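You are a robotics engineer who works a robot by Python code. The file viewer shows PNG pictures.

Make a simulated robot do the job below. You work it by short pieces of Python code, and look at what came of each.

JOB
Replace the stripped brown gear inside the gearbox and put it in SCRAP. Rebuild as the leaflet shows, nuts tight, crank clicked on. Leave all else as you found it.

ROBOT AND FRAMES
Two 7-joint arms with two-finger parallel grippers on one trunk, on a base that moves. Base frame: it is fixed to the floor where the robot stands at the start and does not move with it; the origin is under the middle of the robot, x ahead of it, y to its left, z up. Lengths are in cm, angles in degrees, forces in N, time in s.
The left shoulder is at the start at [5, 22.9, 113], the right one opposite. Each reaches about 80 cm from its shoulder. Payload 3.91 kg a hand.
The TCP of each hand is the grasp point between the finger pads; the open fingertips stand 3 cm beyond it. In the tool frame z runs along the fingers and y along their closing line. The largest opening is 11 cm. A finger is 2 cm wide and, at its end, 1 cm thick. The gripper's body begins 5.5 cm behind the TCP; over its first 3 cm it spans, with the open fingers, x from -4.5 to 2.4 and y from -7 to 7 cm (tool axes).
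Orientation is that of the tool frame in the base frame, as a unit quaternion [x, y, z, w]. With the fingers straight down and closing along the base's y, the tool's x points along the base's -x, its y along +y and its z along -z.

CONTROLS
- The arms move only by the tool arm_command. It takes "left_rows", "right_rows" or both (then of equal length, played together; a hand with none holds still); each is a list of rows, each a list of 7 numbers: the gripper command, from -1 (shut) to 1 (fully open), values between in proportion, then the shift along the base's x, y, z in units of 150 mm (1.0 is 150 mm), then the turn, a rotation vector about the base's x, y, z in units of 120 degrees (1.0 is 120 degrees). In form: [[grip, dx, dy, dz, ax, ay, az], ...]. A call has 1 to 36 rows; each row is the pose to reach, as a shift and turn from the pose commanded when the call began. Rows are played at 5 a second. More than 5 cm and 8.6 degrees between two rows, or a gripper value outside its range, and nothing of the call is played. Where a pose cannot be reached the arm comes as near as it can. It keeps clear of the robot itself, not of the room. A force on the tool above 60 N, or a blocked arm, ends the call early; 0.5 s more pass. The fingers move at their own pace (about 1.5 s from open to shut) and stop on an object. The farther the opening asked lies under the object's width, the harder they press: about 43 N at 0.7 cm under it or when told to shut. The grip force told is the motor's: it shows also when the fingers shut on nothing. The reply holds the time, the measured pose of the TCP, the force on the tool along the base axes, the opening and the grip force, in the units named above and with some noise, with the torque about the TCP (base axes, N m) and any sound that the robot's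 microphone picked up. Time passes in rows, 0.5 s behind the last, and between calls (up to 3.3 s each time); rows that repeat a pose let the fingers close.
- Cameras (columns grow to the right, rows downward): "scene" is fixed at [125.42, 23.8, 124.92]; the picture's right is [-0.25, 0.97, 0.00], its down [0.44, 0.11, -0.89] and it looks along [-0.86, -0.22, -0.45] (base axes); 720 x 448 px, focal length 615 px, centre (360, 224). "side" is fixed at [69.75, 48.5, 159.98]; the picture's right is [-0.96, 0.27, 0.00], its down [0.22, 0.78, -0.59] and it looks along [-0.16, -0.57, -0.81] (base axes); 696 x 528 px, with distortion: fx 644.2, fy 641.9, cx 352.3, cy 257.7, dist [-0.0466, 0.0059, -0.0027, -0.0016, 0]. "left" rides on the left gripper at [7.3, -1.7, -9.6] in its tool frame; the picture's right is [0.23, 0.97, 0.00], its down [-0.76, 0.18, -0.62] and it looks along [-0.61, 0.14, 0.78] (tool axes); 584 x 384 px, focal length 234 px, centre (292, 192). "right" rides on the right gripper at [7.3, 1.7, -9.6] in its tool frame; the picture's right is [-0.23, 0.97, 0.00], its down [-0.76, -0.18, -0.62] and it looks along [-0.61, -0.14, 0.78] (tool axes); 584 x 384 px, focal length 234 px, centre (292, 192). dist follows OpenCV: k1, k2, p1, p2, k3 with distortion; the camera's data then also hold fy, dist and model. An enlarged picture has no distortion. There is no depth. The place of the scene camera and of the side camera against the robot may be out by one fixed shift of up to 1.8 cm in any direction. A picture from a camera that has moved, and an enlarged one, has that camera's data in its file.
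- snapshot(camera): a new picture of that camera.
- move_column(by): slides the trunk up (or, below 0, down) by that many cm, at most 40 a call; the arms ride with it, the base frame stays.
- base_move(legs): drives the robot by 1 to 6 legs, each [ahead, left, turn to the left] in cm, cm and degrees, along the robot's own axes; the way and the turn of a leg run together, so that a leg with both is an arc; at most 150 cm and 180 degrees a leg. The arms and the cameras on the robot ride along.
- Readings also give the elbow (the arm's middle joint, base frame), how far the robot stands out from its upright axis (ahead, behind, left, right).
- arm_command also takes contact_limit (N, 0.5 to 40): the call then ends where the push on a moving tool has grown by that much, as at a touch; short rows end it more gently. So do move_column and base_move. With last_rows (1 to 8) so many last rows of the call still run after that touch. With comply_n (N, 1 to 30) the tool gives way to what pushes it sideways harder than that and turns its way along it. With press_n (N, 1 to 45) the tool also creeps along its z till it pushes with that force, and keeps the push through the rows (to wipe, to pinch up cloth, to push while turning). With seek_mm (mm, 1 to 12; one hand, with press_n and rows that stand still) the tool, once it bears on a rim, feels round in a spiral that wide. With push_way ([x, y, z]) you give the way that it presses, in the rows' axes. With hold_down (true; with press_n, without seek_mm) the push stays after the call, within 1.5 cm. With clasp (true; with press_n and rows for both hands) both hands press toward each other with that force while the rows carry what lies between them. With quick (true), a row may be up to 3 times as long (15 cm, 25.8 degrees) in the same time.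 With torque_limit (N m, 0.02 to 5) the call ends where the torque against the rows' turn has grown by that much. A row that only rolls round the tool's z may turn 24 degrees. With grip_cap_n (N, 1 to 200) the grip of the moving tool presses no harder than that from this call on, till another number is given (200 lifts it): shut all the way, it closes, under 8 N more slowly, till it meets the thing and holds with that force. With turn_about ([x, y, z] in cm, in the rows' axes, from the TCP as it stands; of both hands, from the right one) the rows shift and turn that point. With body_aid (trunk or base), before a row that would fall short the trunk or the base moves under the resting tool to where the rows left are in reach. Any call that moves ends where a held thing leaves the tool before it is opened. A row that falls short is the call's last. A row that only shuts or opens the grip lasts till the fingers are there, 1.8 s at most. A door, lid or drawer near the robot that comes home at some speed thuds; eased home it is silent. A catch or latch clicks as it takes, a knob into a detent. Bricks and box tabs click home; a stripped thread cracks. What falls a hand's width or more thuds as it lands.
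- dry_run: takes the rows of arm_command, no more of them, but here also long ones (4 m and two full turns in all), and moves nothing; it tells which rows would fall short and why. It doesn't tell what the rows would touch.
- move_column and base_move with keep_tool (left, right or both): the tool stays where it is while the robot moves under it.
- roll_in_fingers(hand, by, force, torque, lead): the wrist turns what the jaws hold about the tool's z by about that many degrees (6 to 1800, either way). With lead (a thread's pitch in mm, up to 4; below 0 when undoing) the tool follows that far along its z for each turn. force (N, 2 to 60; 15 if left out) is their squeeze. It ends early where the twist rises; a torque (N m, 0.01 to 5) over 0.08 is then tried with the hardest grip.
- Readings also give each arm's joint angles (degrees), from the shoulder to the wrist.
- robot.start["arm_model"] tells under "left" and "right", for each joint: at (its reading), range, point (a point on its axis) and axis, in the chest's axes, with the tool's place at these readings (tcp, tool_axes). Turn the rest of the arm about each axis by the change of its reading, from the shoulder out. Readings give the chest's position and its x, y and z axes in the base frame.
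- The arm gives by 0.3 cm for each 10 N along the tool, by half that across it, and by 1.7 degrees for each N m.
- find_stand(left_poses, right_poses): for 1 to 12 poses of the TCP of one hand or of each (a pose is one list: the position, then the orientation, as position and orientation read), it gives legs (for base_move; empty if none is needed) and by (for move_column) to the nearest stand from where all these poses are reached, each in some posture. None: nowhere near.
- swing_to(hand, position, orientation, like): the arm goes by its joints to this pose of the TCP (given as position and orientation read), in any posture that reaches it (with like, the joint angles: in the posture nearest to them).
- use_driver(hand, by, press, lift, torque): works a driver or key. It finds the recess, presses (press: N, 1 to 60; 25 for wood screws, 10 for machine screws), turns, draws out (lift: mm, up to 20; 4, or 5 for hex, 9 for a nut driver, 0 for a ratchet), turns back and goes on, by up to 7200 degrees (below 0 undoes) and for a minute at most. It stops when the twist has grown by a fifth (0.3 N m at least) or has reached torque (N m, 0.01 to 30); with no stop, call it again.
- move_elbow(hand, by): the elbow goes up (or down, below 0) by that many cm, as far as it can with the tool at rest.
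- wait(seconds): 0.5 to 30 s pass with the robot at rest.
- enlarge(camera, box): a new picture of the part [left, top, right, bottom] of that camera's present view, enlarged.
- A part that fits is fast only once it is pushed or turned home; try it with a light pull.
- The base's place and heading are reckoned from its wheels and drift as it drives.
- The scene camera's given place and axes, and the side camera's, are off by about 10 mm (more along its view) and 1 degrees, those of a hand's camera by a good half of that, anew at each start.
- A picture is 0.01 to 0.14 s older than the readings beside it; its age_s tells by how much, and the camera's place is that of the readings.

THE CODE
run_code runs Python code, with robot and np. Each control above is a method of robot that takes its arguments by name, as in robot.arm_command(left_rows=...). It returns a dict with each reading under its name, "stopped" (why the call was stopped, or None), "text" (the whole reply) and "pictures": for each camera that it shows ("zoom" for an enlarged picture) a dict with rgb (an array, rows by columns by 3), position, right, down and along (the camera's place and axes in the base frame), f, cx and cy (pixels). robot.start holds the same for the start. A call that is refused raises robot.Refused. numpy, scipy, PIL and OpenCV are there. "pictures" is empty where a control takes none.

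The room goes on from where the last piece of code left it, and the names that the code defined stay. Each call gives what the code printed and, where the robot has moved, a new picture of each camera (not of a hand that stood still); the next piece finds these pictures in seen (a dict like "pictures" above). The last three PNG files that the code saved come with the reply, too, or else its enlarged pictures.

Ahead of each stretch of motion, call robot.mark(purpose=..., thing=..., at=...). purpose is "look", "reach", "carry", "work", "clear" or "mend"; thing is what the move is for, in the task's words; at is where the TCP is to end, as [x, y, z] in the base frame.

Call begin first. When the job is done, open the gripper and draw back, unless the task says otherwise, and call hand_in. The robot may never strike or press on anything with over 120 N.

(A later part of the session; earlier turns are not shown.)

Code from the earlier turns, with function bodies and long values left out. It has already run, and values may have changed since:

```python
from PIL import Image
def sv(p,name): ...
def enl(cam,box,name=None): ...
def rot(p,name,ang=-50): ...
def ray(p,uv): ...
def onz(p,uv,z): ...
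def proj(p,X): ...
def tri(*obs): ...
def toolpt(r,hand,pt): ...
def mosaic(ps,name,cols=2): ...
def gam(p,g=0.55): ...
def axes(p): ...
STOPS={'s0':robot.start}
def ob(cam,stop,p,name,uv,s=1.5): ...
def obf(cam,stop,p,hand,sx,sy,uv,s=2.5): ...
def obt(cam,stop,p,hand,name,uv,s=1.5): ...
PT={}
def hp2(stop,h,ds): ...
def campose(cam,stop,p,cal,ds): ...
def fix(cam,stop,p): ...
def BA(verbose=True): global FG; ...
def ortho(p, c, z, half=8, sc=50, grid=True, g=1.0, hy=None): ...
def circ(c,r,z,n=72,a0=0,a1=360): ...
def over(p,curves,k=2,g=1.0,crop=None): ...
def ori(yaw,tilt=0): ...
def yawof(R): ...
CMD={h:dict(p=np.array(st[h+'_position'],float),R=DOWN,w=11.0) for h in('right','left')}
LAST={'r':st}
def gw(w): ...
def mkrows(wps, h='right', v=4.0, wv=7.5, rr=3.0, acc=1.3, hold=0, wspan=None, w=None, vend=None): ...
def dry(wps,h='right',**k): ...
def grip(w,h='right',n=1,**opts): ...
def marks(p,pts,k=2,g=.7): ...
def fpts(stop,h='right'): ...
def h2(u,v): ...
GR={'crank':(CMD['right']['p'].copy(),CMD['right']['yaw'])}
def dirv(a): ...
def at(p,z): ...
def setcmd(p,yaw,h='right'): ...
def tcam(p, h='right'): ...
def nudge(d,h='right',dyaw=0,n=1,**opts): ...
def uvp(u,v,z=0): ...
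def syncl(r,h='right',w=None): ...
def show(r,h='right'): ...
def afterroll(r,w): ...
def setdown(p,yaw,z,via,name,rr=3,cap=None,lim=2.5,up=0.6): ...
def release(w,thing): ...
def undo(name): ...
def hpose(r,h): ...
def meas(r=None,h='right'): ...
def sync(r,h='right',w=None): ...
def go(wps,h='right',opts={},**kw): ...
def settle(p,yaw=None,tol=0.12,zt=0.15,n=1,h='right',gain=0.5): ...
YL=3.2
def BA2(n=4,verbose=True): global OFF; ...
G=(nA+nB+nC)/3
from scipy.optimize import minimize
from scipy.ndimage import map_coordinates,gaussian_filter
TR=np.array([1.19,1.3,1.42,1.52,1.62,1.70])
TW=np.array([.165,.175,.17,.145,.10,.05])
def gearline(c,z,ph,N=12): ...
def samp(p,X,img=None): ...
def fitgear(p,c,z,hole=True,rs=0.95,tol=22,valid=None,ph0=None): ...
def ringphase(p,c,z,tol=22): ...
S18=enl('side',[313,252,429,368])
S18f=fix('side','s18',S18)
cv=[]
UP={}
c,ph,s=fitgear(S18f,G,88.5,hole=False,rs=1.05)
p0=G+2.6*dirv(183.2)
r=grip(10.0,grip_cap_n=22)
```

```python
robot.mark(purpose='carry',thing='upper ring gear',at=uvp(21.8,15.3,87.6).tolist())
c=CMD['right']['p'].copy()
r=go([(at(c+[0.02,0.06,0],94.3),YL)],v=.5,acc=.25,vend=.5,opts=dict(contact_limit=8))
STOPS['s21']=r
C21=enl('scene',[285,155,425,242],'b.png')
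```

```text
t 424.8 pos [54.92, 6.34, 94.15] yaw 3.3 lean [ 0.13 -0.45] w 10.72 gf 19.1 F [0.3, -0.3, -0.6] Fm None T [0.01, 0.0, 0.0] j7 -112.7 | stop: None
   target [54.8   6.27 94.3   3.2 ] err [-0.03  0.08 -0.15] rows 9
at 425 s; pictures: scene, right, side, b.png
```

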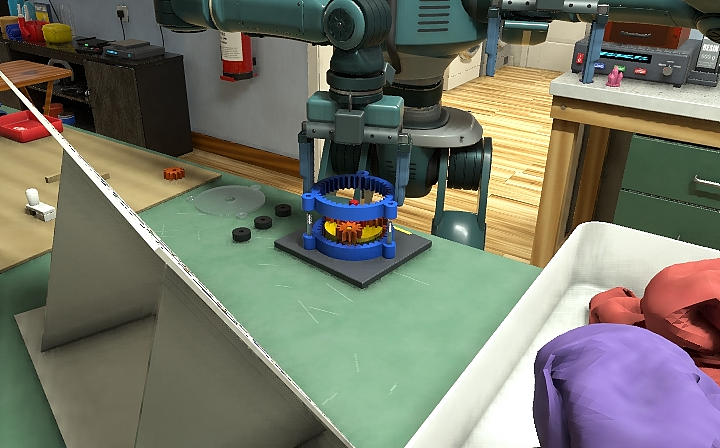

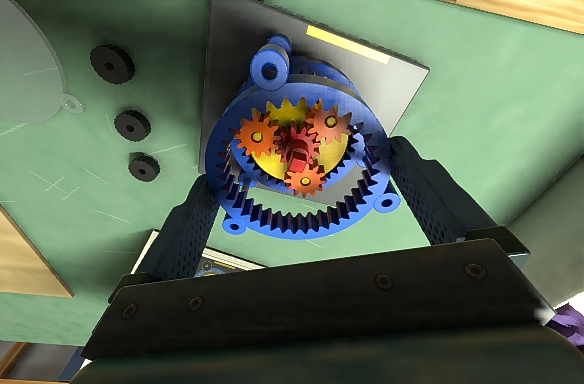

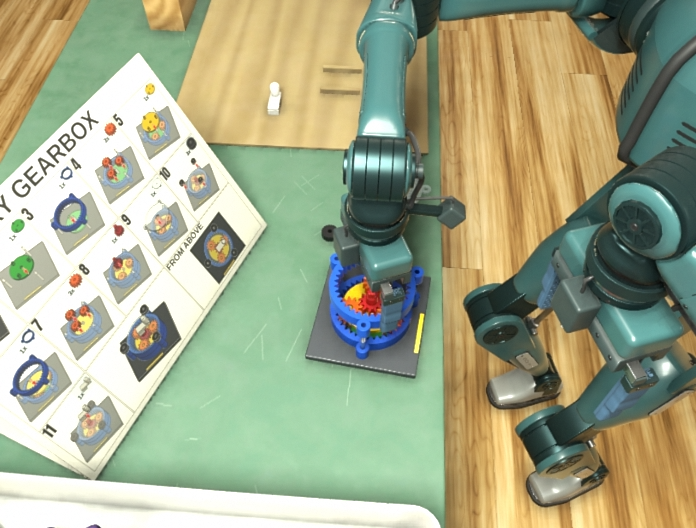

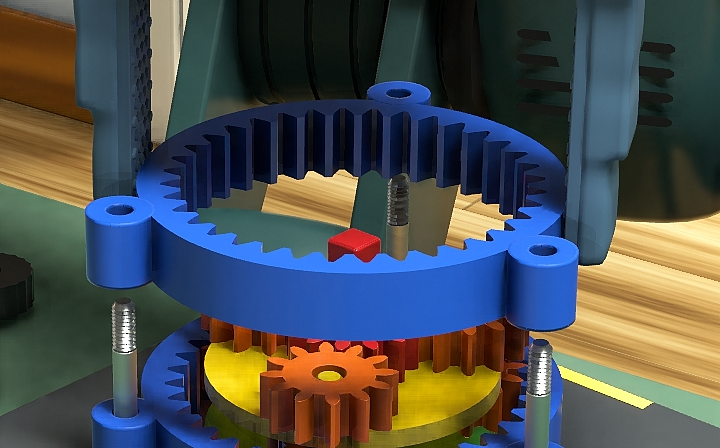

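```python
p=uvp(21.8,15.3)
c=CMD['right']['p'].copy()
r=setdown(p,-18.7,87.6,[(at(c,97),YL),(at(p+[-1.5,4,0],95.5),-16),(at(p,92),-18.7)],'ring',rr=[1.4,3,2])
STOPS['s22']=r
S22=enl('side',[313,252,429,368],'a.png');C22=enl('scene',[295,175,415,250],'b.png')
```

```text
t 427.5 pos [58.88, -20.32, 88.22] yaw -18.5 lean [-0.49 -0.15] w 10.72 gf 18.9 F [-0.2, 0.4, 0.1] Fm None T [-0.02, -0.01, 0.0] j7 -119.4 | stop: None
   target [ 58.74 -20.48  88.2  -18.7 ] err [-0.01  0.17  0.02] rows 11
t 429.1 pos [58.94, -20.6, 87.43] yaw -18.6 lean [-0.3  -0.42] w 10.72 gf 19.1 F [0.1, -1.0, 0.8] Fm None T [-0.08, -0.06, -0.04] j7 -119.3 | stop: stopped in row 5 (right hand): the force on the tool changed by as much as was asked; the commanded pose now lies on the row's line, as far along as the tool got
   target [ 58.74 -20.42  87.1  -18.7 ] err [ 0.05 -0.17  0.33] rows 5
at 429 s; pictures: scene, right, side, a.png, b.png
```

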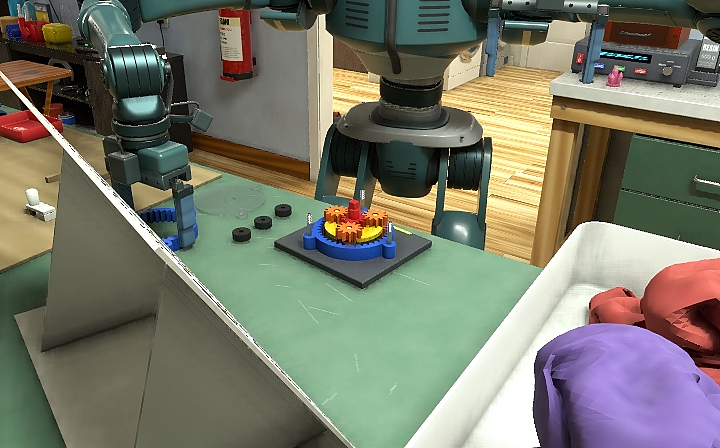

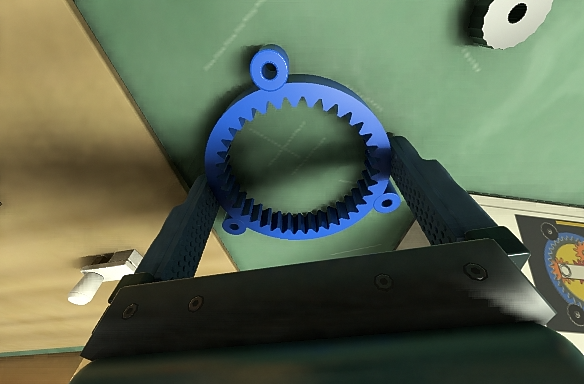

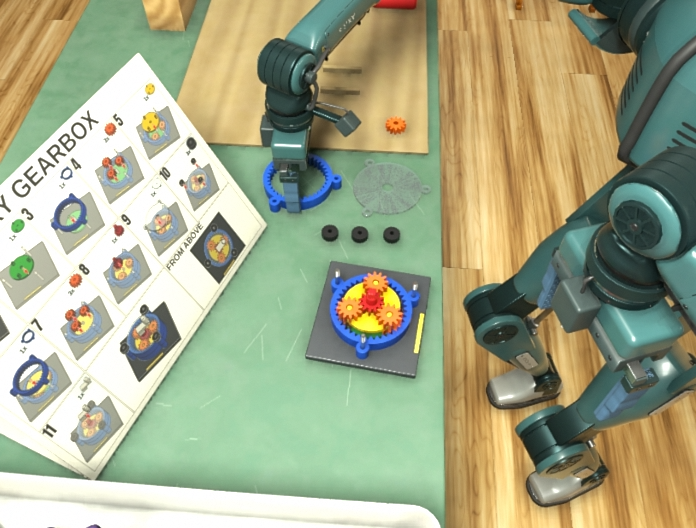

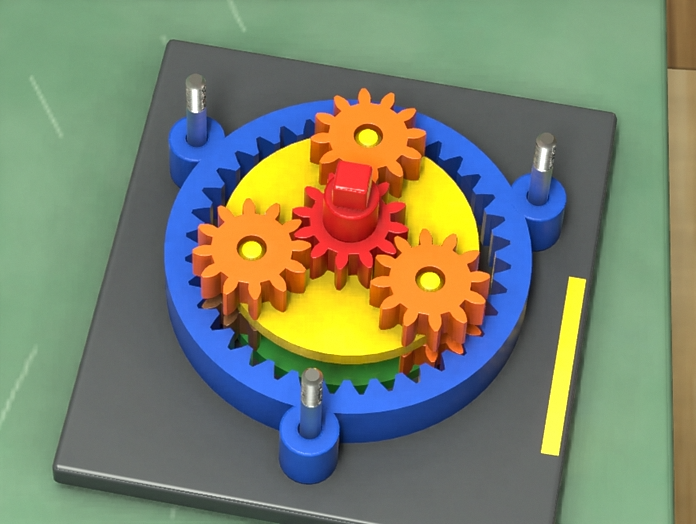

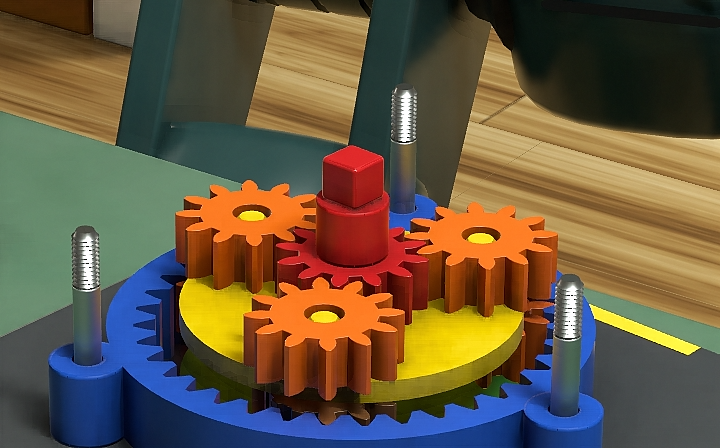

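```python
release(11,'upper ring gear')
robot.mark(purpose='reach',thing='red sun gear',at=at(G,93.12).tolist())
c=CMD['right']['p'].copy()
r=go([(at(c,93),-18.7),(at(c+[-2,6,0],97.5),-20),(at(G,98),-26.7),(at(G,93.15),-26.7)],rr=[2,3,2.0],vend=.6,acc=.9,hold=1,w=2.6,wspan=(.3,.75))
STOPS['s23']=r
R23=enl('right',[200,60,400,220],'a.png');C23=enl('scene',[295,165,415,240],'b.png')
```

```text
t 429.7 pos [58.94, -20.6, 87.42] yaw -18.6 lean [-0.3  -0.42] w 10.98 gf 0.0 F [-0.1, 0.0, 0.1] Fm [0.17, -0.23, 0.1] T [0.01, 0.0, 0.02] j7 -119.3 | stop: None
t 433.4 pos [55.01, 6.22, 93.22] yaw -26.6 lean [-0.35 -0.5 ] w 4.02 gf 0.0 F [0.1, -0.1, 0.0] Fm None T [0.0, 0.01, -0.02] j7 -83.4 | stop: None
   target [ 54.84   6.3   93.15 -26.7 ] err [ 0.02 -0.07  0.07] rows 16
at 434 s; pictures: scene, right, side, a.png, b.png
```

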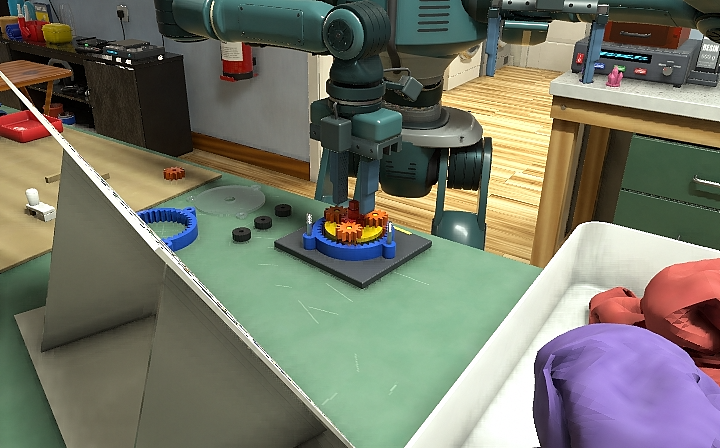

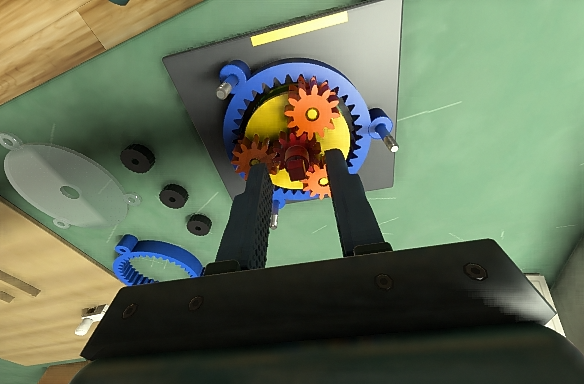

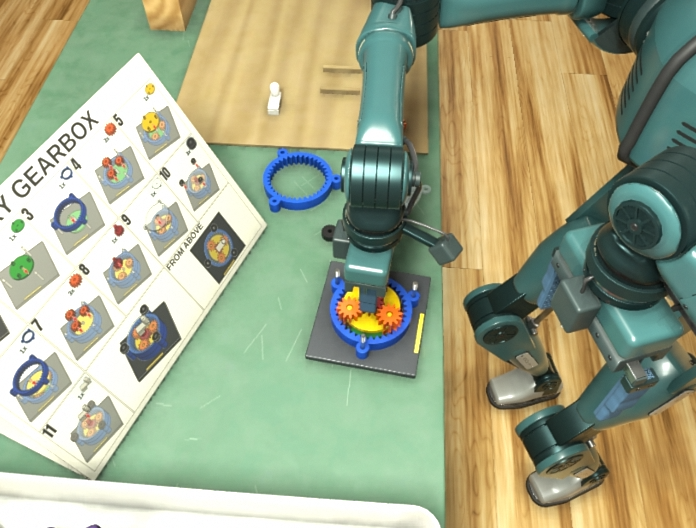

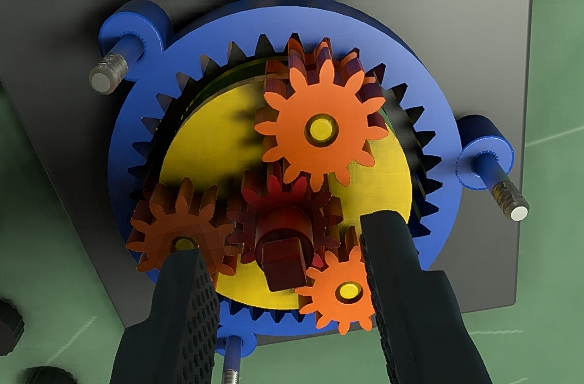

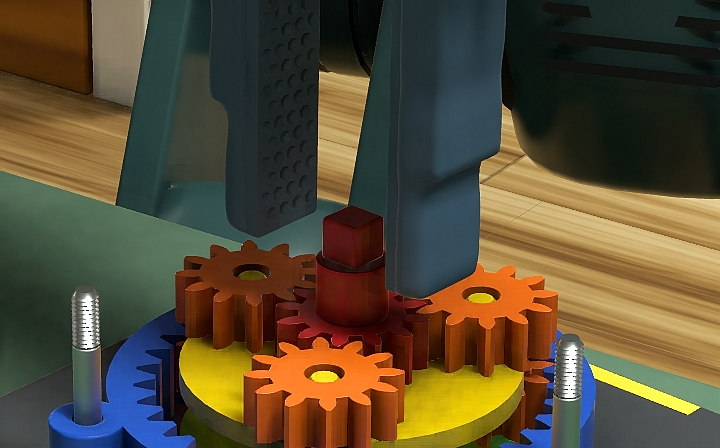

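```python
r=grip(0,grip_cap_n=20)
GR['sun']=(meas(),-26.7)
STOPS['s24']=r;R24=enl('right',[230,110,370,210],'a.png')
assert 0.8<r['right_width']<1.15 and np.linalg.norm(r['right_mean force'])<4
p=uvp(21.3,4.5)
robot.mark(purpose='carry',thing='red sun gear',at=at(p,89.85).tolist())
c=CMD['right']['p'].copy()
r=go([(at(c,95.0),-26.7)],v=.5,acc=.3,vend=.5,opts=dict(contact_limit=5))
assert not r['stopped']
C24=enl('scene',[295,165,415,240],'b.png')
```

```text
t 435.1 pos [55.01, 6.22, 93.22] yaw -26.6 lean [-0.35 -0.5 ] w 0.92 gf 20.8 F [0.6, -0.1, -0.2] Fm [-0.04, -0.23, 0.07] T [0.01, 0.03, -0.02] j7 -83.4 | stop: None
t 436.5 pos [55.03, 6.17, 94.97] yaw -26.6 lean [-0.47 -0.48] w 0.92 gf 20.8 F [0.0, -0.3, -0.6] Fm None T [0.01, -0.02, 0.0] j7 -83.4 | stop: None
   target [ 54.85   6.28  95.   -26.7 ] err [ 0.03 -0.09 -0.03] rows 5
at 437 s; pictures: scene, right, side, a.png, b.png
```

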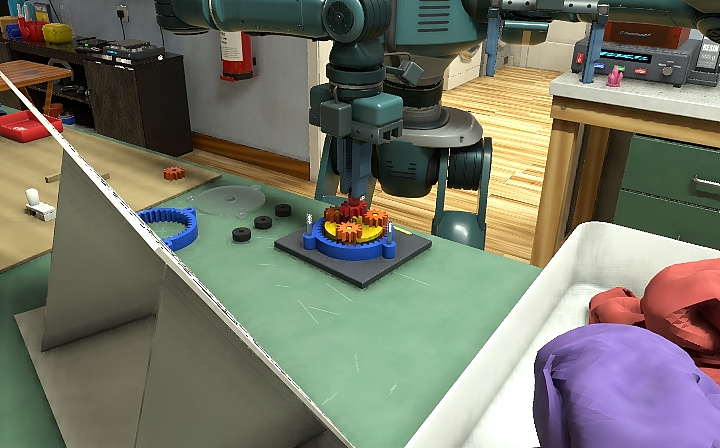

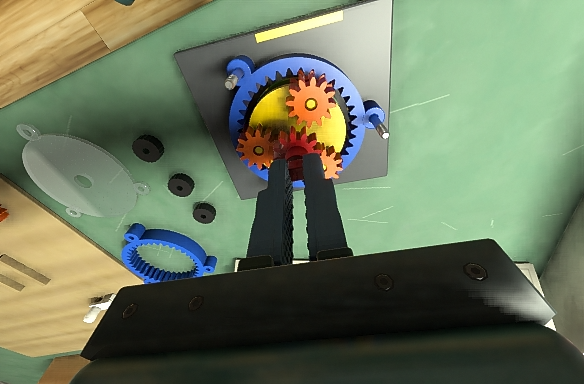

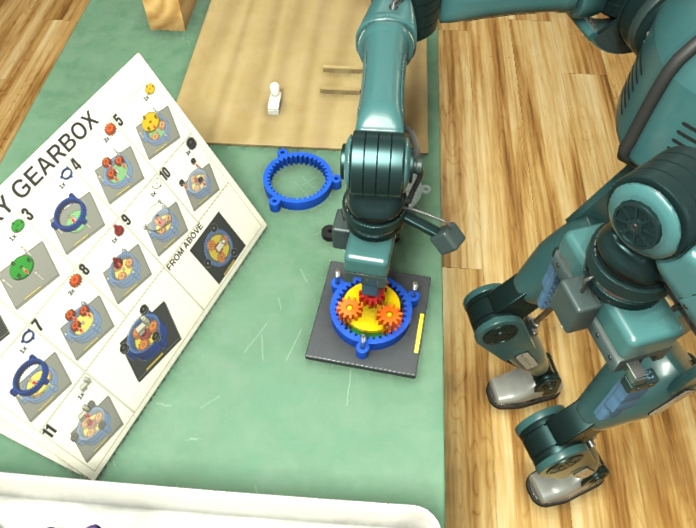

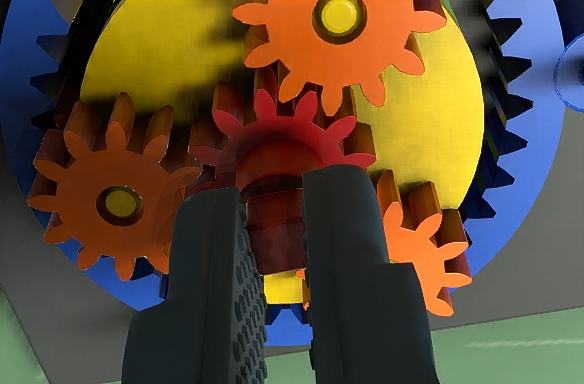

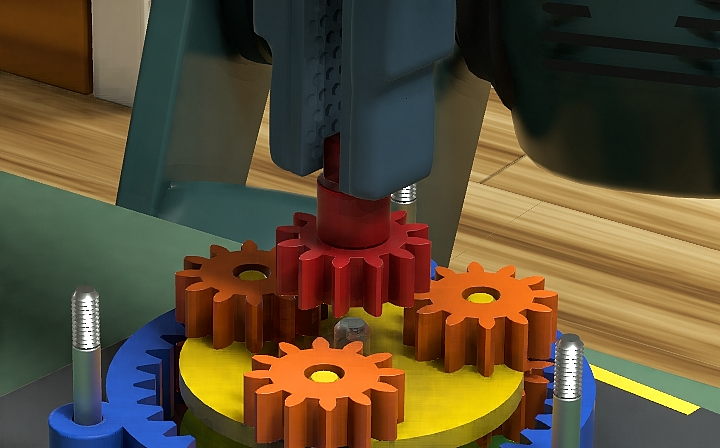

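```python
c=CMD['right']['p'].copy()
r=setdown(p,-18.7,89.85,[(at(c,98.3),-26.7),(at(p,97.5),-18.7)],'sun',rr=[1.4,3])
release(4.4,'red sun gear')
pl={k:PT[k].copy() for k in('pl1','pl2','pl3')}
robot.mark(purpose='reach',thing='upper planet gear',at=at(pl['pl1'],90.75).tolist())
c=CMD['right']['p'].copy()
r=go([(at(c,96.5),-18.7),(at(pl['pl1'],96.5),3.3),(at(pl['pl1'],90.75),3.3)],rr=[2.5,2.0],vend=.6,hold=1)
STOPS['s25']=r
R25=enl('right',[200,60,400,220],'a.png');C25=enl('scene',[285,185,405,260],'b.png')
```

```text
t 438.8 pos [61.95, -10.09, 90.44] yaw -18.4 lean [-0.2  -0.55] w 0.92 gf 21.0 F [-0.1, -0.6, 0.5] Fm None T [0.03, 0.02, 0.01] j7 -113.2 | stop: None
   target [ 61.73 -10.09  90.45 -18.7 ] err [ 0.07  0.01 -0.01] rows 9
t 440.5 pos [61.79, -10.08, 89.83] yaw -18.4 lean [-0.2  -0.55] w 0.92 gf 21.1 F [0.2, -0.3, -0.2] Fm None T [0.0, 0.01, -0.01] j7 -113.2 | stop: stopped in row 5 (right hand): the force on the tool changed by as much as was asked; the commanded pose now lies on the row's line, as far along as the tool got
   target [ 61.76 -10.09  89.35 -18.7 ] err [-0.12  0.02  0.48] rows 5
t 441.2 pos [61.78, -10.08, 89.83] yaw -18.4 lean [-0.2  -0.55] w 4.41 gf 0.1 F [-0.4, 0.2, 0.6] Fm [0.14, 0.13, 0.17] T [0.02, -0.02, 0.01] j7 -113.2 | stop: None
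t 443.8 pos [57.96, 6.5, 90.56] yaw 3.6 lean [-0.1  -0.46] w 4.41 gf 0.0 F [-0.2, -0.1, 0.8] Fm None T [0.02, 0.0, -0.01] j7 -119.6 | stop: None
   target [57.84  6.45 90.75  3.3 ] err [-0.03  0.06 -0.19] rows 12
at 444 s; pictures: scene, right, side, a.png, b.png
```

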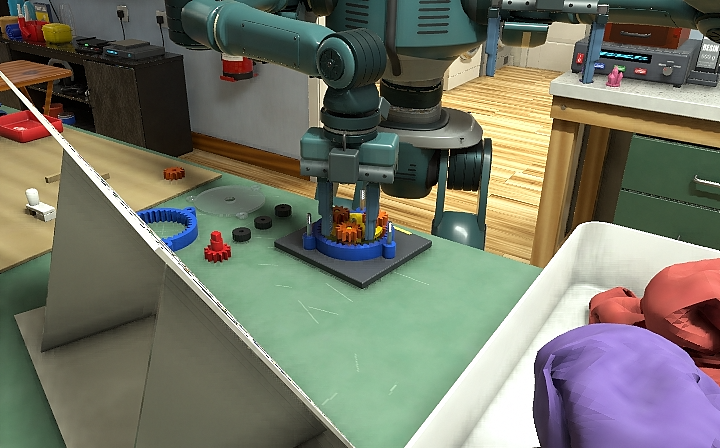

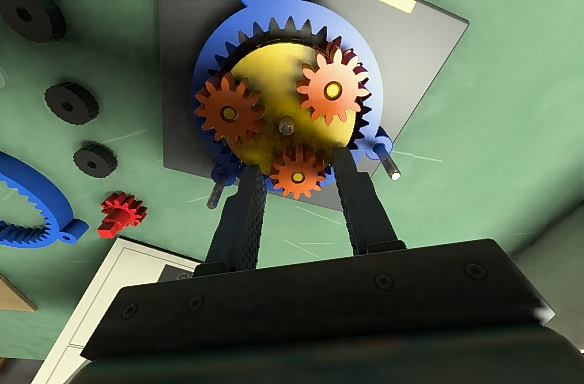

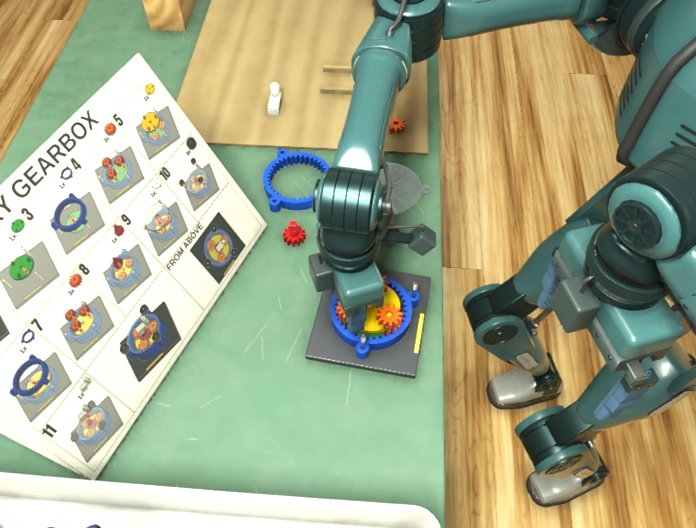

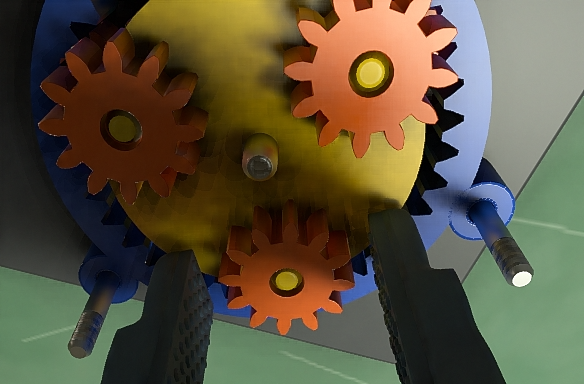

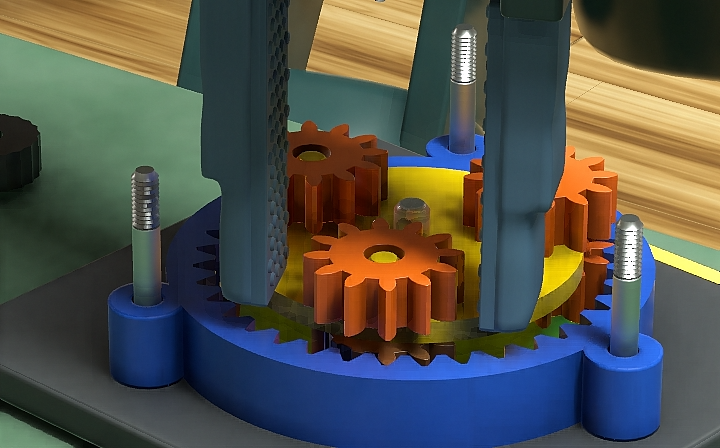

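```python
def takeplanet(name,u):
    r=grip(2.3,grip_cap_n=15); m=meas(); yaw=CMD['right']['yaw']; GR[name]=(m,yaw)
    assert 3.0<r['right_width']<3.5 and np.linalg.norm(r['right_mean force'])<4
    p=uvp(u,28.6); z=84.47+m[2]-87.43
    robot.mark(purpose='carry',thing='upper planet gear',at=at(p,z).tolist())
    c=CMD['right']['p'].copy()
    r=go([(at(c,m[2]+1.6),yaw)],v=.5,acc=.3,vend=.5,opts=dict(contact_limit=4))
    assert not r['stopped']
    c=CMD['right']['p'].copy()
    r=setdown(p,-18.7,z,[(at(c,96.5),yaw),(at(p,94),-18.7)],name,rr=[2,3.5])
    return r
def reachplanet(name,yaw):
    release(4.4,'upper planet gear')
    robot.mark(purpose='reach',thing='upper planet gear',at=at(pl[name],90.75).tolist())
    c=CMD['right']['p'].copy()
    return go([(at(c,94),-18.7),(at(pl[name],97),yaw),(at(pl[name],90.8),yaw)],rr=[3,2.0],vend=.6,hold=1)
r=takeplanet('pl1',21.8)
r=reachplanet('pl2',-56.7)
STOPS['s26']=r
R26=enl('right',[200,60,400,220],'a.png');C26=enl('scene',[295,185,415,260],'b.png')
```

```text
t 445.2 pos [57.95, 6.51, 90.56] yaw 3.6 lean [-0.1  -0.46] w 3.25 gf 12.1 F [-0.1, 0.9, -0.9] Fm [0.04, 0.06, 0.21] T [0.04, 0.0, -0.02] j7 -119.6 | stop: None
t 446.4 pos [57.93, 6.35, 92.24] yaw 3.6 lean [-0.1  -0.35] w 3.25 gf 11.9 F [-0.1, -0.3, 0.7] Fm None T [0.0, -0.05, -0.03] j7 -119.5 | stop: None
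   target [57.83  6.47 92.16  3.3 ] err [-0.05 -0.11  0.08] rows 4
t 449.9 pos [54.63, -33.0, 88.11] yaw -18.8 lean [-0.06 -0.34] w 3.25 gf 12.0 F [-0.8, 0.4, 0.2] Fm None T [0.03, 0.02, -0.01] j7 -132.3 | stop: None
   target [ 54.48 -33.08  88.2  -18.7 ] err [ 0.    0.09 -0.09] rows 15
t 451.1 pos [54.54, -33.13, 87.6] yaw -18.6 lean [-0.06 -0.34] w 3.25 gf 11.8 F [0.1, 0.0, 1.2] Fm None T [-0.01, 0.0, 0.03] j7 -132.4 | stop: stopped in row 4 (right hand): the force on the tool changed by as much as was asked; the commanded pose now lies on the row's line, as far along as the tool got
   target [ 54.48 -33.05  87.1  -18.7 ] err [-0.09 -0.07  0.5 ] rows 5
t 451.8 pos [54.53, -33.14, 87.59] yaw -18.6 lean [-0.06 -0.34] w 4.33 gf 0.0 F [-0.4, 0.2, 0.2] Fm [0.03, 0.5, -0.07] T [0.03, 0.0, -0.01] j7 -132.4 | stop: None
t 455.7 pos [53.55, 8.66, 90.91] yaw -56.2 lean [-0.47 -0.14] w 4.33 gf 0.1 F [-0.7, 0.7, 0.3] Fm None T [0.01, -0.01, -0.01] j7 -50.5 | stop: None
   target [ 53.19   8.82  90.8  -56.7 ] err [ 0.22 -0.15  0.11] rows 19
at 456 s; pictures: scene, right, side, a.png, b.png
```

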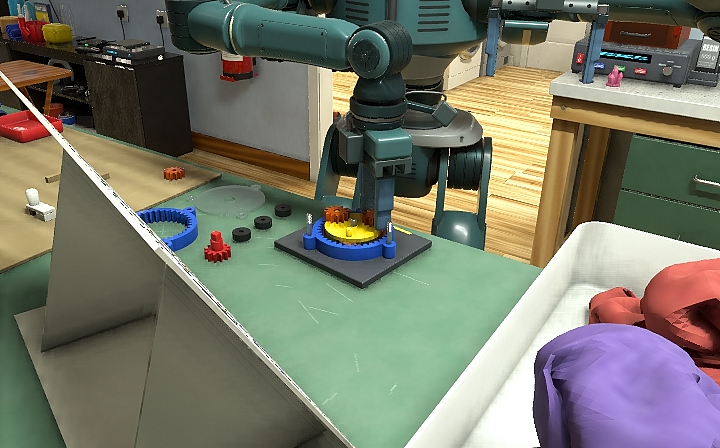

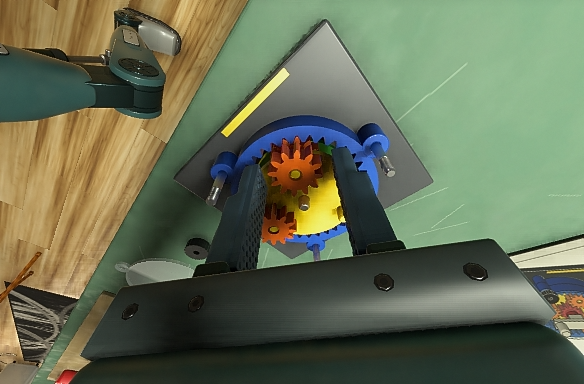

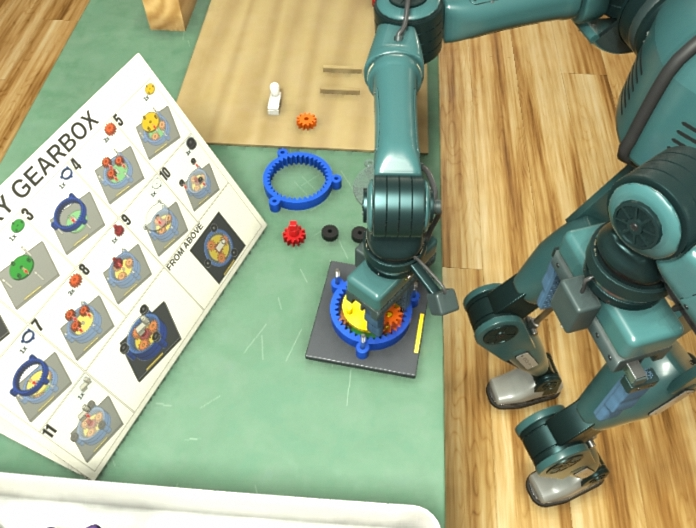

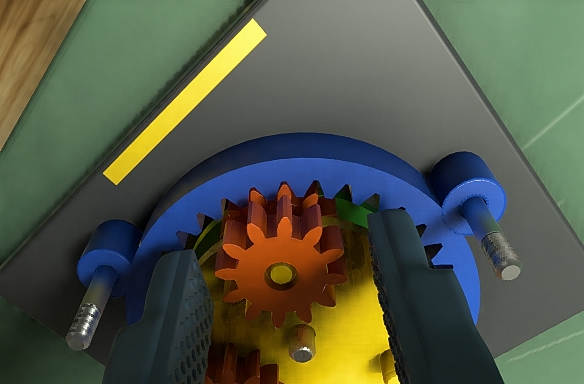

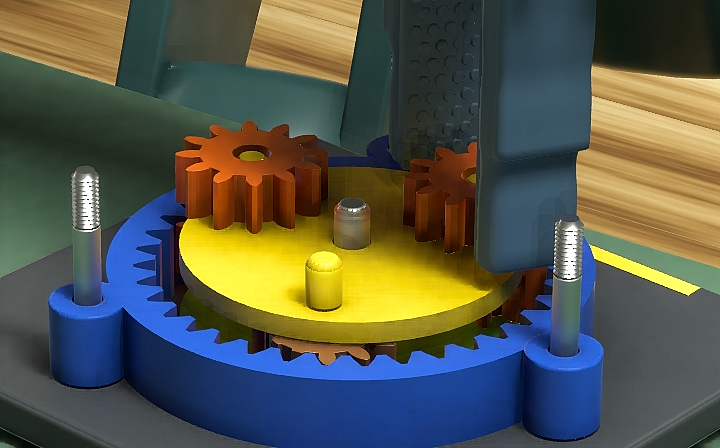

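```python
def gripat(target,w,cap,gain=0.5,tol=0.1):
    # closes the fingers and, in the same rows, trims the pose toward the target
    e=np.array(target)-meas(); e[2]=0 if abs(e[2])<0.12 else e[2]
    if np.linalg.norm(e[:2])<tol: e[:2]=0
    CMD['right']['w']=w
    d=e*gain; c=CMD['right']
    rows=[[gw(w),*(d/15),0,0,0]]*2
    r=robot.arm_command(right_rows=[[float(x) for x in q] for q in rows],grip_cap_n=cap); LAST['r']=r; show(r)
    c['p']=0.5*(c['p']+d)+0.5*meas()
    return r
def takeplanet(name,u):
    r=gripat(at(pl[name],90.8),2.3,15); m=meas(); yaw=CMD['right']['yaw']; GR[name]=(m,yaw)
    assert 3.0<r['right_width']<3.5 and np.linalg.norm(r['right_wrist_force'])<4
    p=uvp(u,28.6); z=84.47+m[2]-87.43
    robot.mark(purpose='carry',thing='upper planet gear',at=at(p,z).tolist())
    c=CMD['right']['p'].copy()
    r=go([(at(c,m[2]+1.6),yaw)],v=.5,acc=.3,vend=.5,opts=dict(contact_limit=4))
    assert not r['stopped']
    c=CMD['right']['p'].copy()
    r=setdown(p,-18.7,z,[(at(c,96.5),yaw),(at(p,94),-18.7)],name,rr=[2,3.5])
    return r
r=takeplanet('pl2',17.0)
r=reachplanet('pl3',-116.7)
R27=enl('right',[200,60,400,220],'a.png');C27=enl('scene',[295,185,415,260],'b.png');STOPS['s27']=r
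```

```text
t 456.5 pos [53.27, 8.82, 90.9] yaw -56.6 lean [-0.41 -0.04] w 3.31 gf 4.0 F [0.2, 1.1, 0.0] Fm None T [-0.01, -0.03, 0.02] j7 -49.9 | stop: None
t 457.7 pos [53.32, 8.86, 92.55] yaw -56.6 lean [-0.41 -0.04] w 3.28 gf 12.0 F [-0.6, 0.6, -0.8] Fm None T [-0.01, -0.01, 0.0] j7 -49.8 | stop: None
   target [ 53.14   8.84  92.5  -56.7 ] err [0.03 0.04 0.05] rows 4
t 461.3 pos [50.01, -31.56, 88.41] yaw -18.6 lean [-0.36 -0.06] w 3.28 gf 12.0 F [0.5, 0.9, -0.1] Fm None T [0.02, 0.0, 0.06] j7 -126.0 | stop: None
   target [ 49.93 -31.54  88.54 -18.7 ] err [-0.07 -0.01 -0.13] rows 15
t 462.8 pos [50.03, -31.65, 88.1] yaw -18.6 lean [-0.36 -0.06] w 3.28 gf 12.4 F [-0.4, -0.4, -0.7] Fm None T [-0.03, 0.01, 0.03] j7 -126.0 | stop: stopped in row 5 (right hand): the force on the tool changed by as much as was asked; the commanded pose now lies on the row's line, as far along as the tool got
   target [ 49.91 -31.54  87.44 -18.7 ] err [-0.03 -0.1   0.66] rows 5
t 463.3 pos [50.03, -31.65, 88.1] yaw -18.6 lean [-0.36 -0.06] w 4.35 gf 0.0 F [0.0, 0.3, 0.2] Fm [-0.24, 0.05, -0.16] T [-0.01, 0.04, 0.01] j7 -126.0 | stop: None
t 467.8 pos [53.68, 3.54, 90.76] yaw -116.2 lean [-0.16  0.04] w 4.35 gf 0.0 F [0.1, 0.8, 0.3] Fm None T [-0.02, 0.02, 0.02] j7 8.3 | stop: None
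   target [  53.47    3.6    90.8  -116.7 ] err [ 0.06 -0.05 -0.04] rows 21
at 468 s; pictures: scene, right, side, a.png, b.png
```

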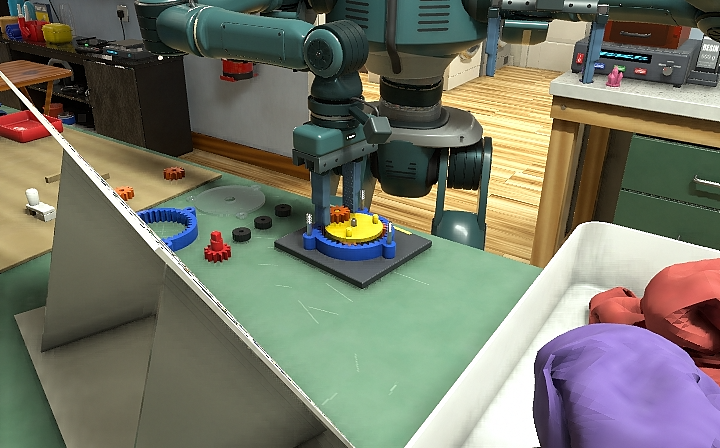

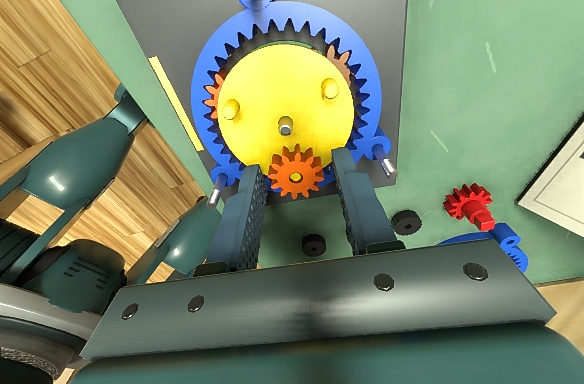

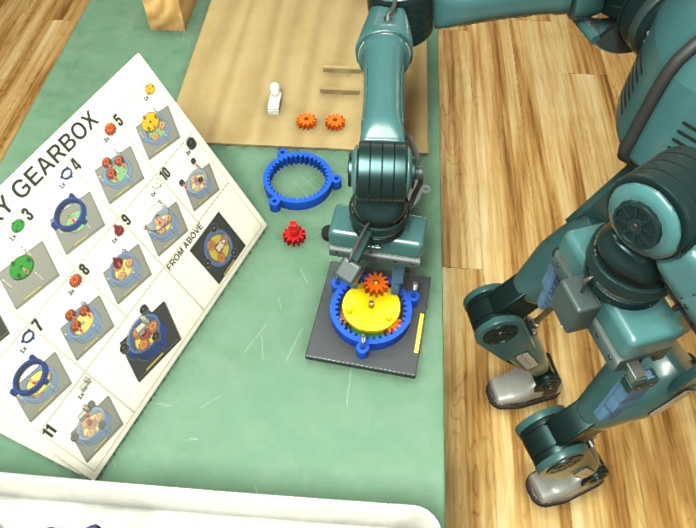

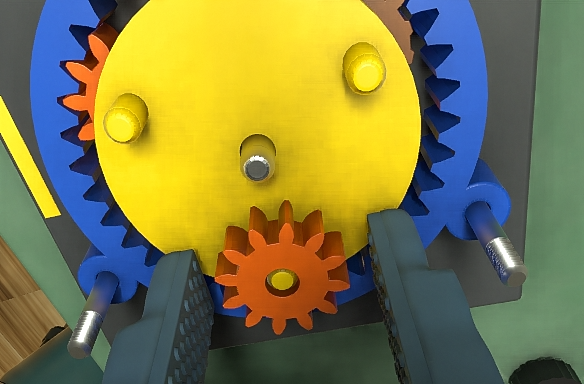

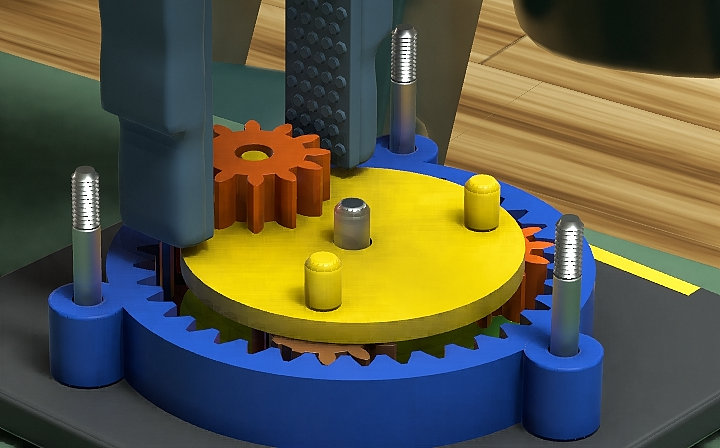

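```python
def gripat(target,w,cap,gain=0.5,tol=0.1):
    e=np.array(target)-meas(); e[2]=0 if abs(e[2])<0.12 else e[2]
    if np.linalg.norm(e[:2])<tol: e[:2]=0
    CMD['right']['w']=w
    d=e*gain; c=CMD['right']
    rows=[[gw(w),*(d/15),0,0,0]]*(2 if np.any(d) else 1)
    r=robot.arm_command(right_rows=[[float(x) for x in q] for q in rows],grip_cap_n=cap); LAST['r']=r; show(r)
    c['p']=0.5*(c['p']+d)+0.5*meas()
    return r
r=takeplanet('pl3',12.2)
STOPS['s28']=r
S28=enl('side',[313,252,429,368]);C28=enl('scene',[295,185,415,260]);S28f=fix('side','s28',S28);C28f=fix('scene','s28',C28)
cv=[circ(G,3.75,87.43,180),circ(G,3.75,87.0,180),circ(G,4.3,86.88,180),circ(G,5.4,86.88,180),circ(G,.25,88.3),circ(G,.4,87.43)]
for k in pl: cv+=[circ(pl[k],.3,88.54),circ(pl[k],.4,87.43)]
Image.fromarray(over(C28f,cv,k=2,g=.9)).save('a.png');Image.fromarray(over(S28f,cv,k=3,crop=(150,60,590,480))).save('b.png')
```

```text
t 469.1 pos [53.68, 3.55, 90.8] yaw -116.2 lean [-0.16  0.04] w 3.27 gf 12.9 F [-0.1, 0.4, 0.0] Fm [-0.04, 0.17, 0.11] T [-0.01, -0.02, 0.03] j7 8.3 | stop: None
t 470.3 pos [53.74, 3.55, 92.44] yaw -116.2 lean [-0.16  0.04] w 3.27 gf 12.4 F [0.2, 0.1, -0.3] Fm None T [-0.02, -0.02, 0.02] j7 8.4 | stop: None
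   target [  53.51    3.57   92.4  -116.7 ] err [ 0.08 -0.01  0.04] rows 4
t 474.1 pos [45.58, -29.85, 88.35] yaw -18.4 lean [-0.39 -0.28] w 3.27 gf 12.0 F [-0.3, 0.2, -0.5] Fm None T [0.01, -0.04, 0.01] j7 -119.9 | stop: None
   target [ 45.39 -30.    88.44 -18.7 ] err [ 0.04  0.16 -0.09] rows 17
t 475.4 pos [45.43, -29.91, 87.94] yaw -18.4 lean [-0.39 -0.28] w 3.27 gf 12.4 F [-0.7, -0.4, -0.3] Fm None T [0.01, 0.0, -0.01] j7 -119.8 | stop: stopped in row 4 (right hand): the force on the tool changed by as much as was asked; the commanded pose now lies on the row's line, as far along as the tool got
   target [ 45.4  -29.94  87.34 -18.7 ] err [-0.12  0.05  0.6 ] rows 5
at 475 s; pictures: scene, right, side, a.png, b.png
```

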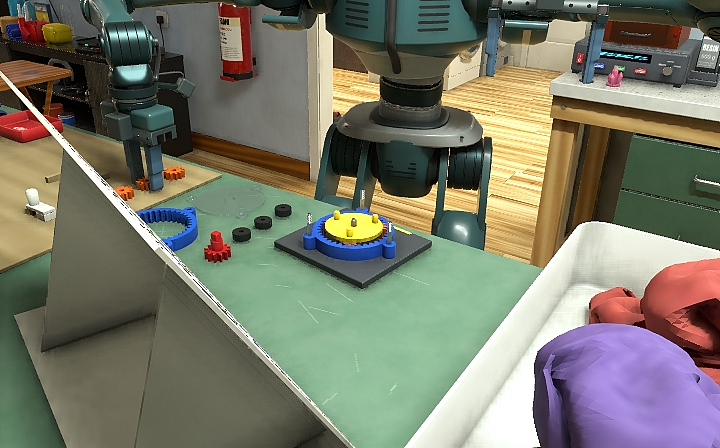

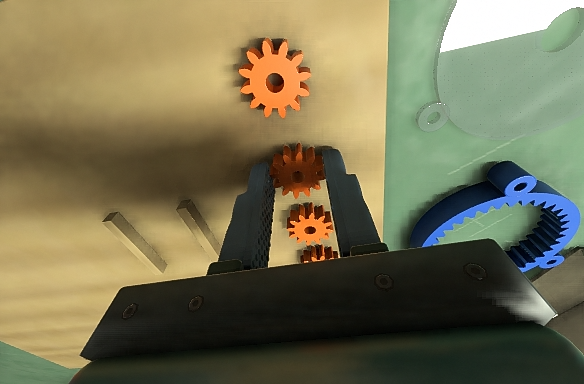

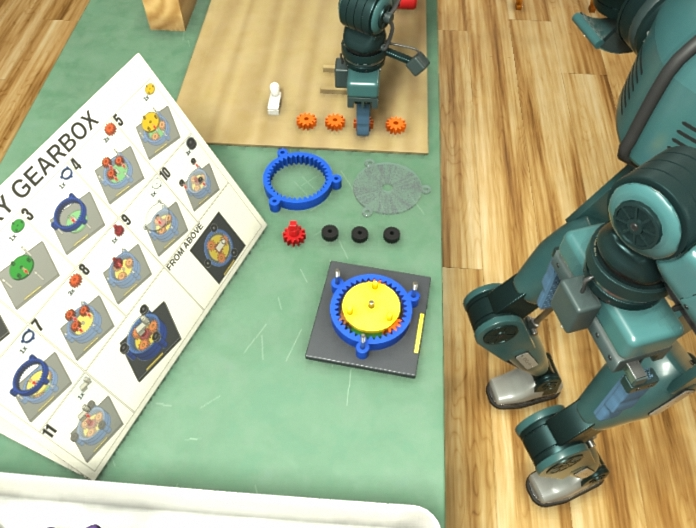

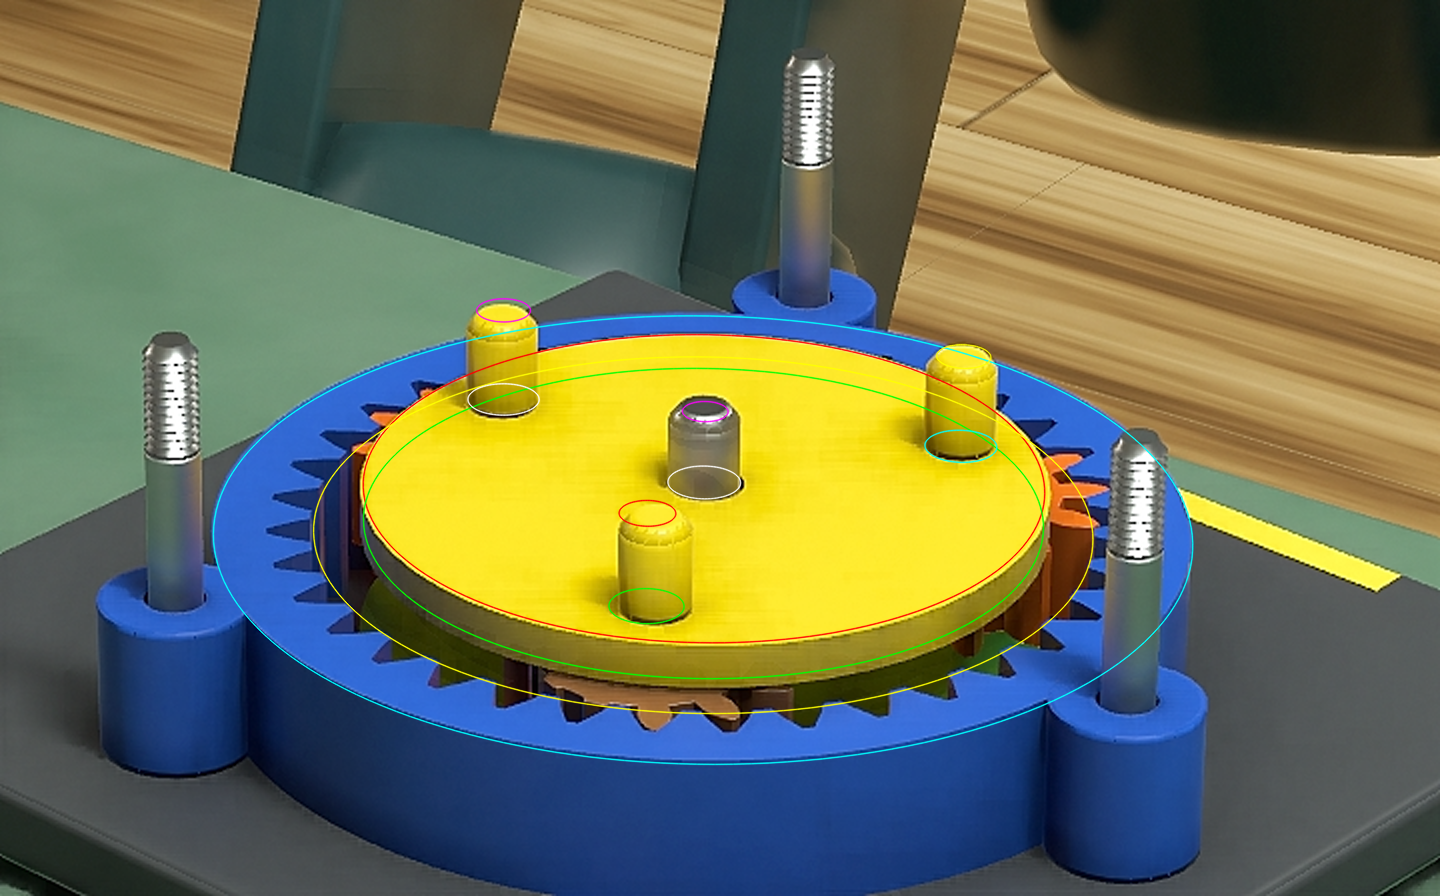

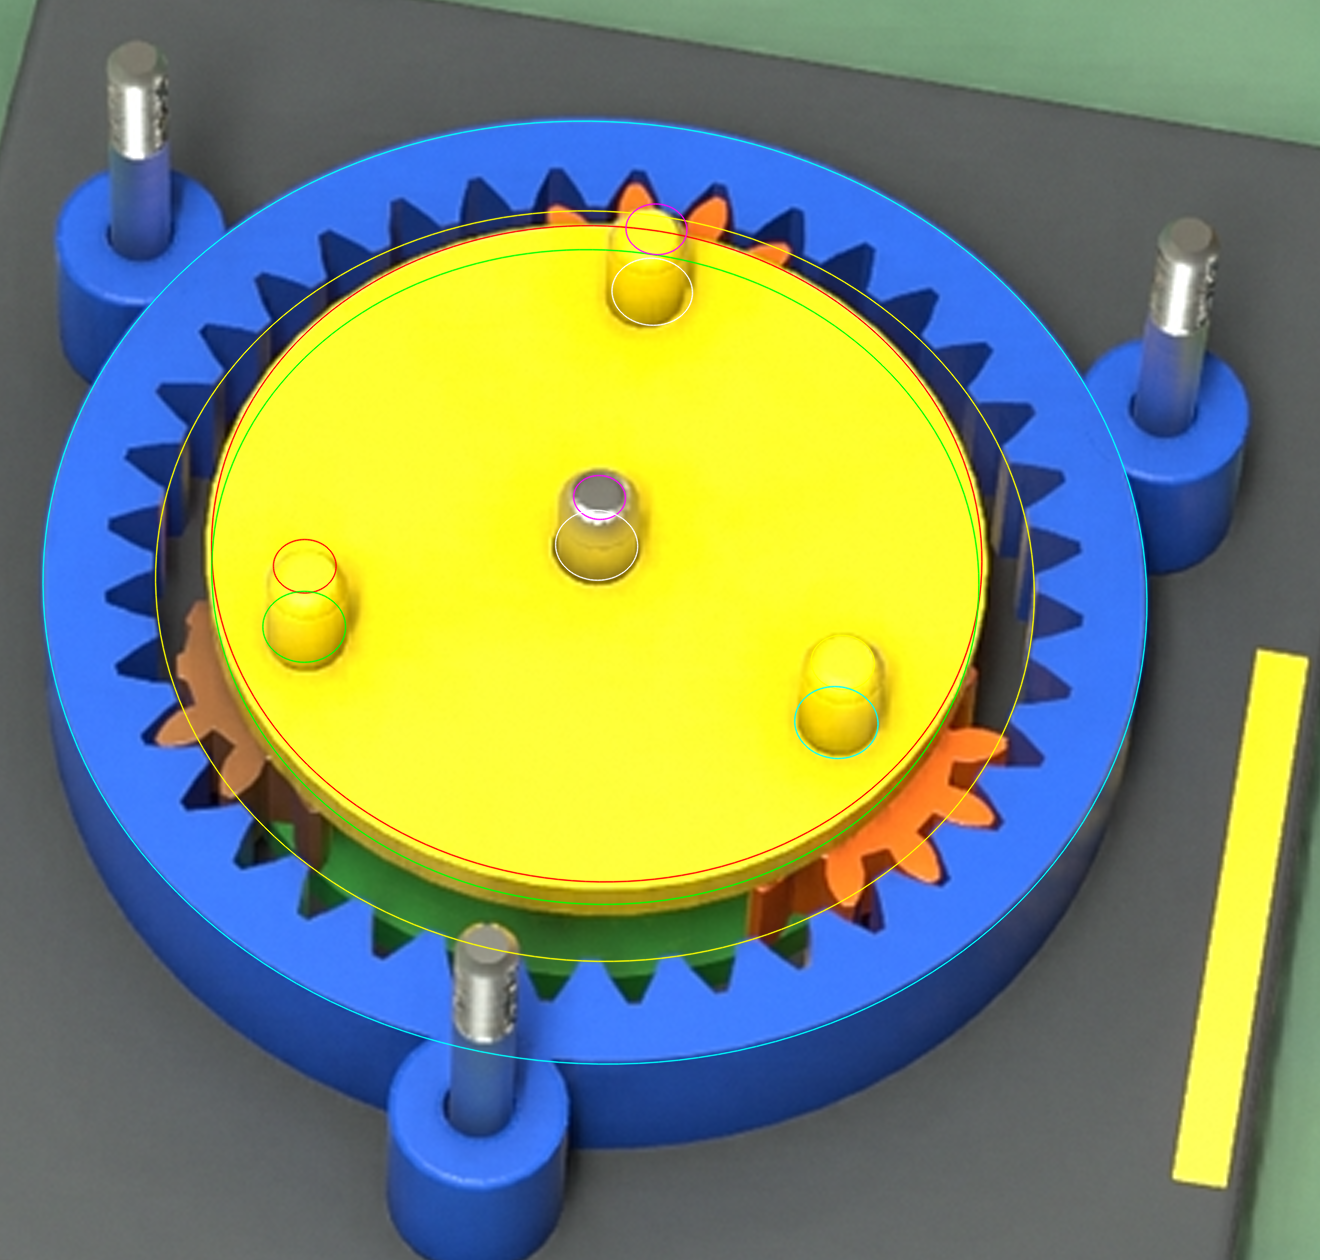

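```python
release(4.4,'upper planet gear')
robot.mark(purpose='reach',thing='yellow carrier',at=at(G,90.02).tolist())
c=CMD['right']['p'].copy()
r=go([(at(c,94),-18.7),(at(G,97),3.3),(at(G,90.7),3.3)],rr=[3,2.0],vend=.6,w=8.7,wspan=(.2,.6))
r=go([(at(G,90.03),3.3)],v=.25,acc=.25,opts=dict(contact_limit=3))
STOPS['s29']=r
R29=enl('right',[170,60,420,230],'a.png');C29=enl('scene',[295,185,415,260],'b.png'); print(fpts('s29'))
```

```text
t 476.0 pos [45.42, -29.91, 87.92] yaw -18.5 lean [-0.17 -0.32] w 4.35 gf 0.1 F [-1.1, -0.6, 0.8] Fm [0.15, -0.06, -0.05] T [0.0, 0.01, 0.0] j7 -119.8 | stop: None
t 479.6 pos [54.81, 6.2, 90.67] yaw 3.2 lean [ 0.13 -0.45] w 8.72 gf 0.0 F [0.0, -0.9, -1.1] Fm None T [0.01, 0.01, -0.02] j7 -113.0 | stop: None
   target [54.84  6.3  90.7   3.3 ] err [-0.18 -0.09 -0.03] rows 16
t 480.6 pos [55.01, 6.35, 89.99] yaw 3.2 lean [ 0.13 -0.45] w 8.72 gf 0.2 F [0.0, -0.6, 0.5] Fm None T [0.03, 0.01, 0.01] j7 -113.3 | stop: None
   target [54.84  6.3  90.03  3.3 ] err [ 0.02  0.06 -0.04] rows 3
[array([56.08,  1.95, 87.04]), array([55.58, 10.83, 86.97]), array([54.16,  1.85, 87.04]), array([53.66, 10.72, 86.97])]
at 481 s; pictures: scene, right, side, a.png, b.png
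```

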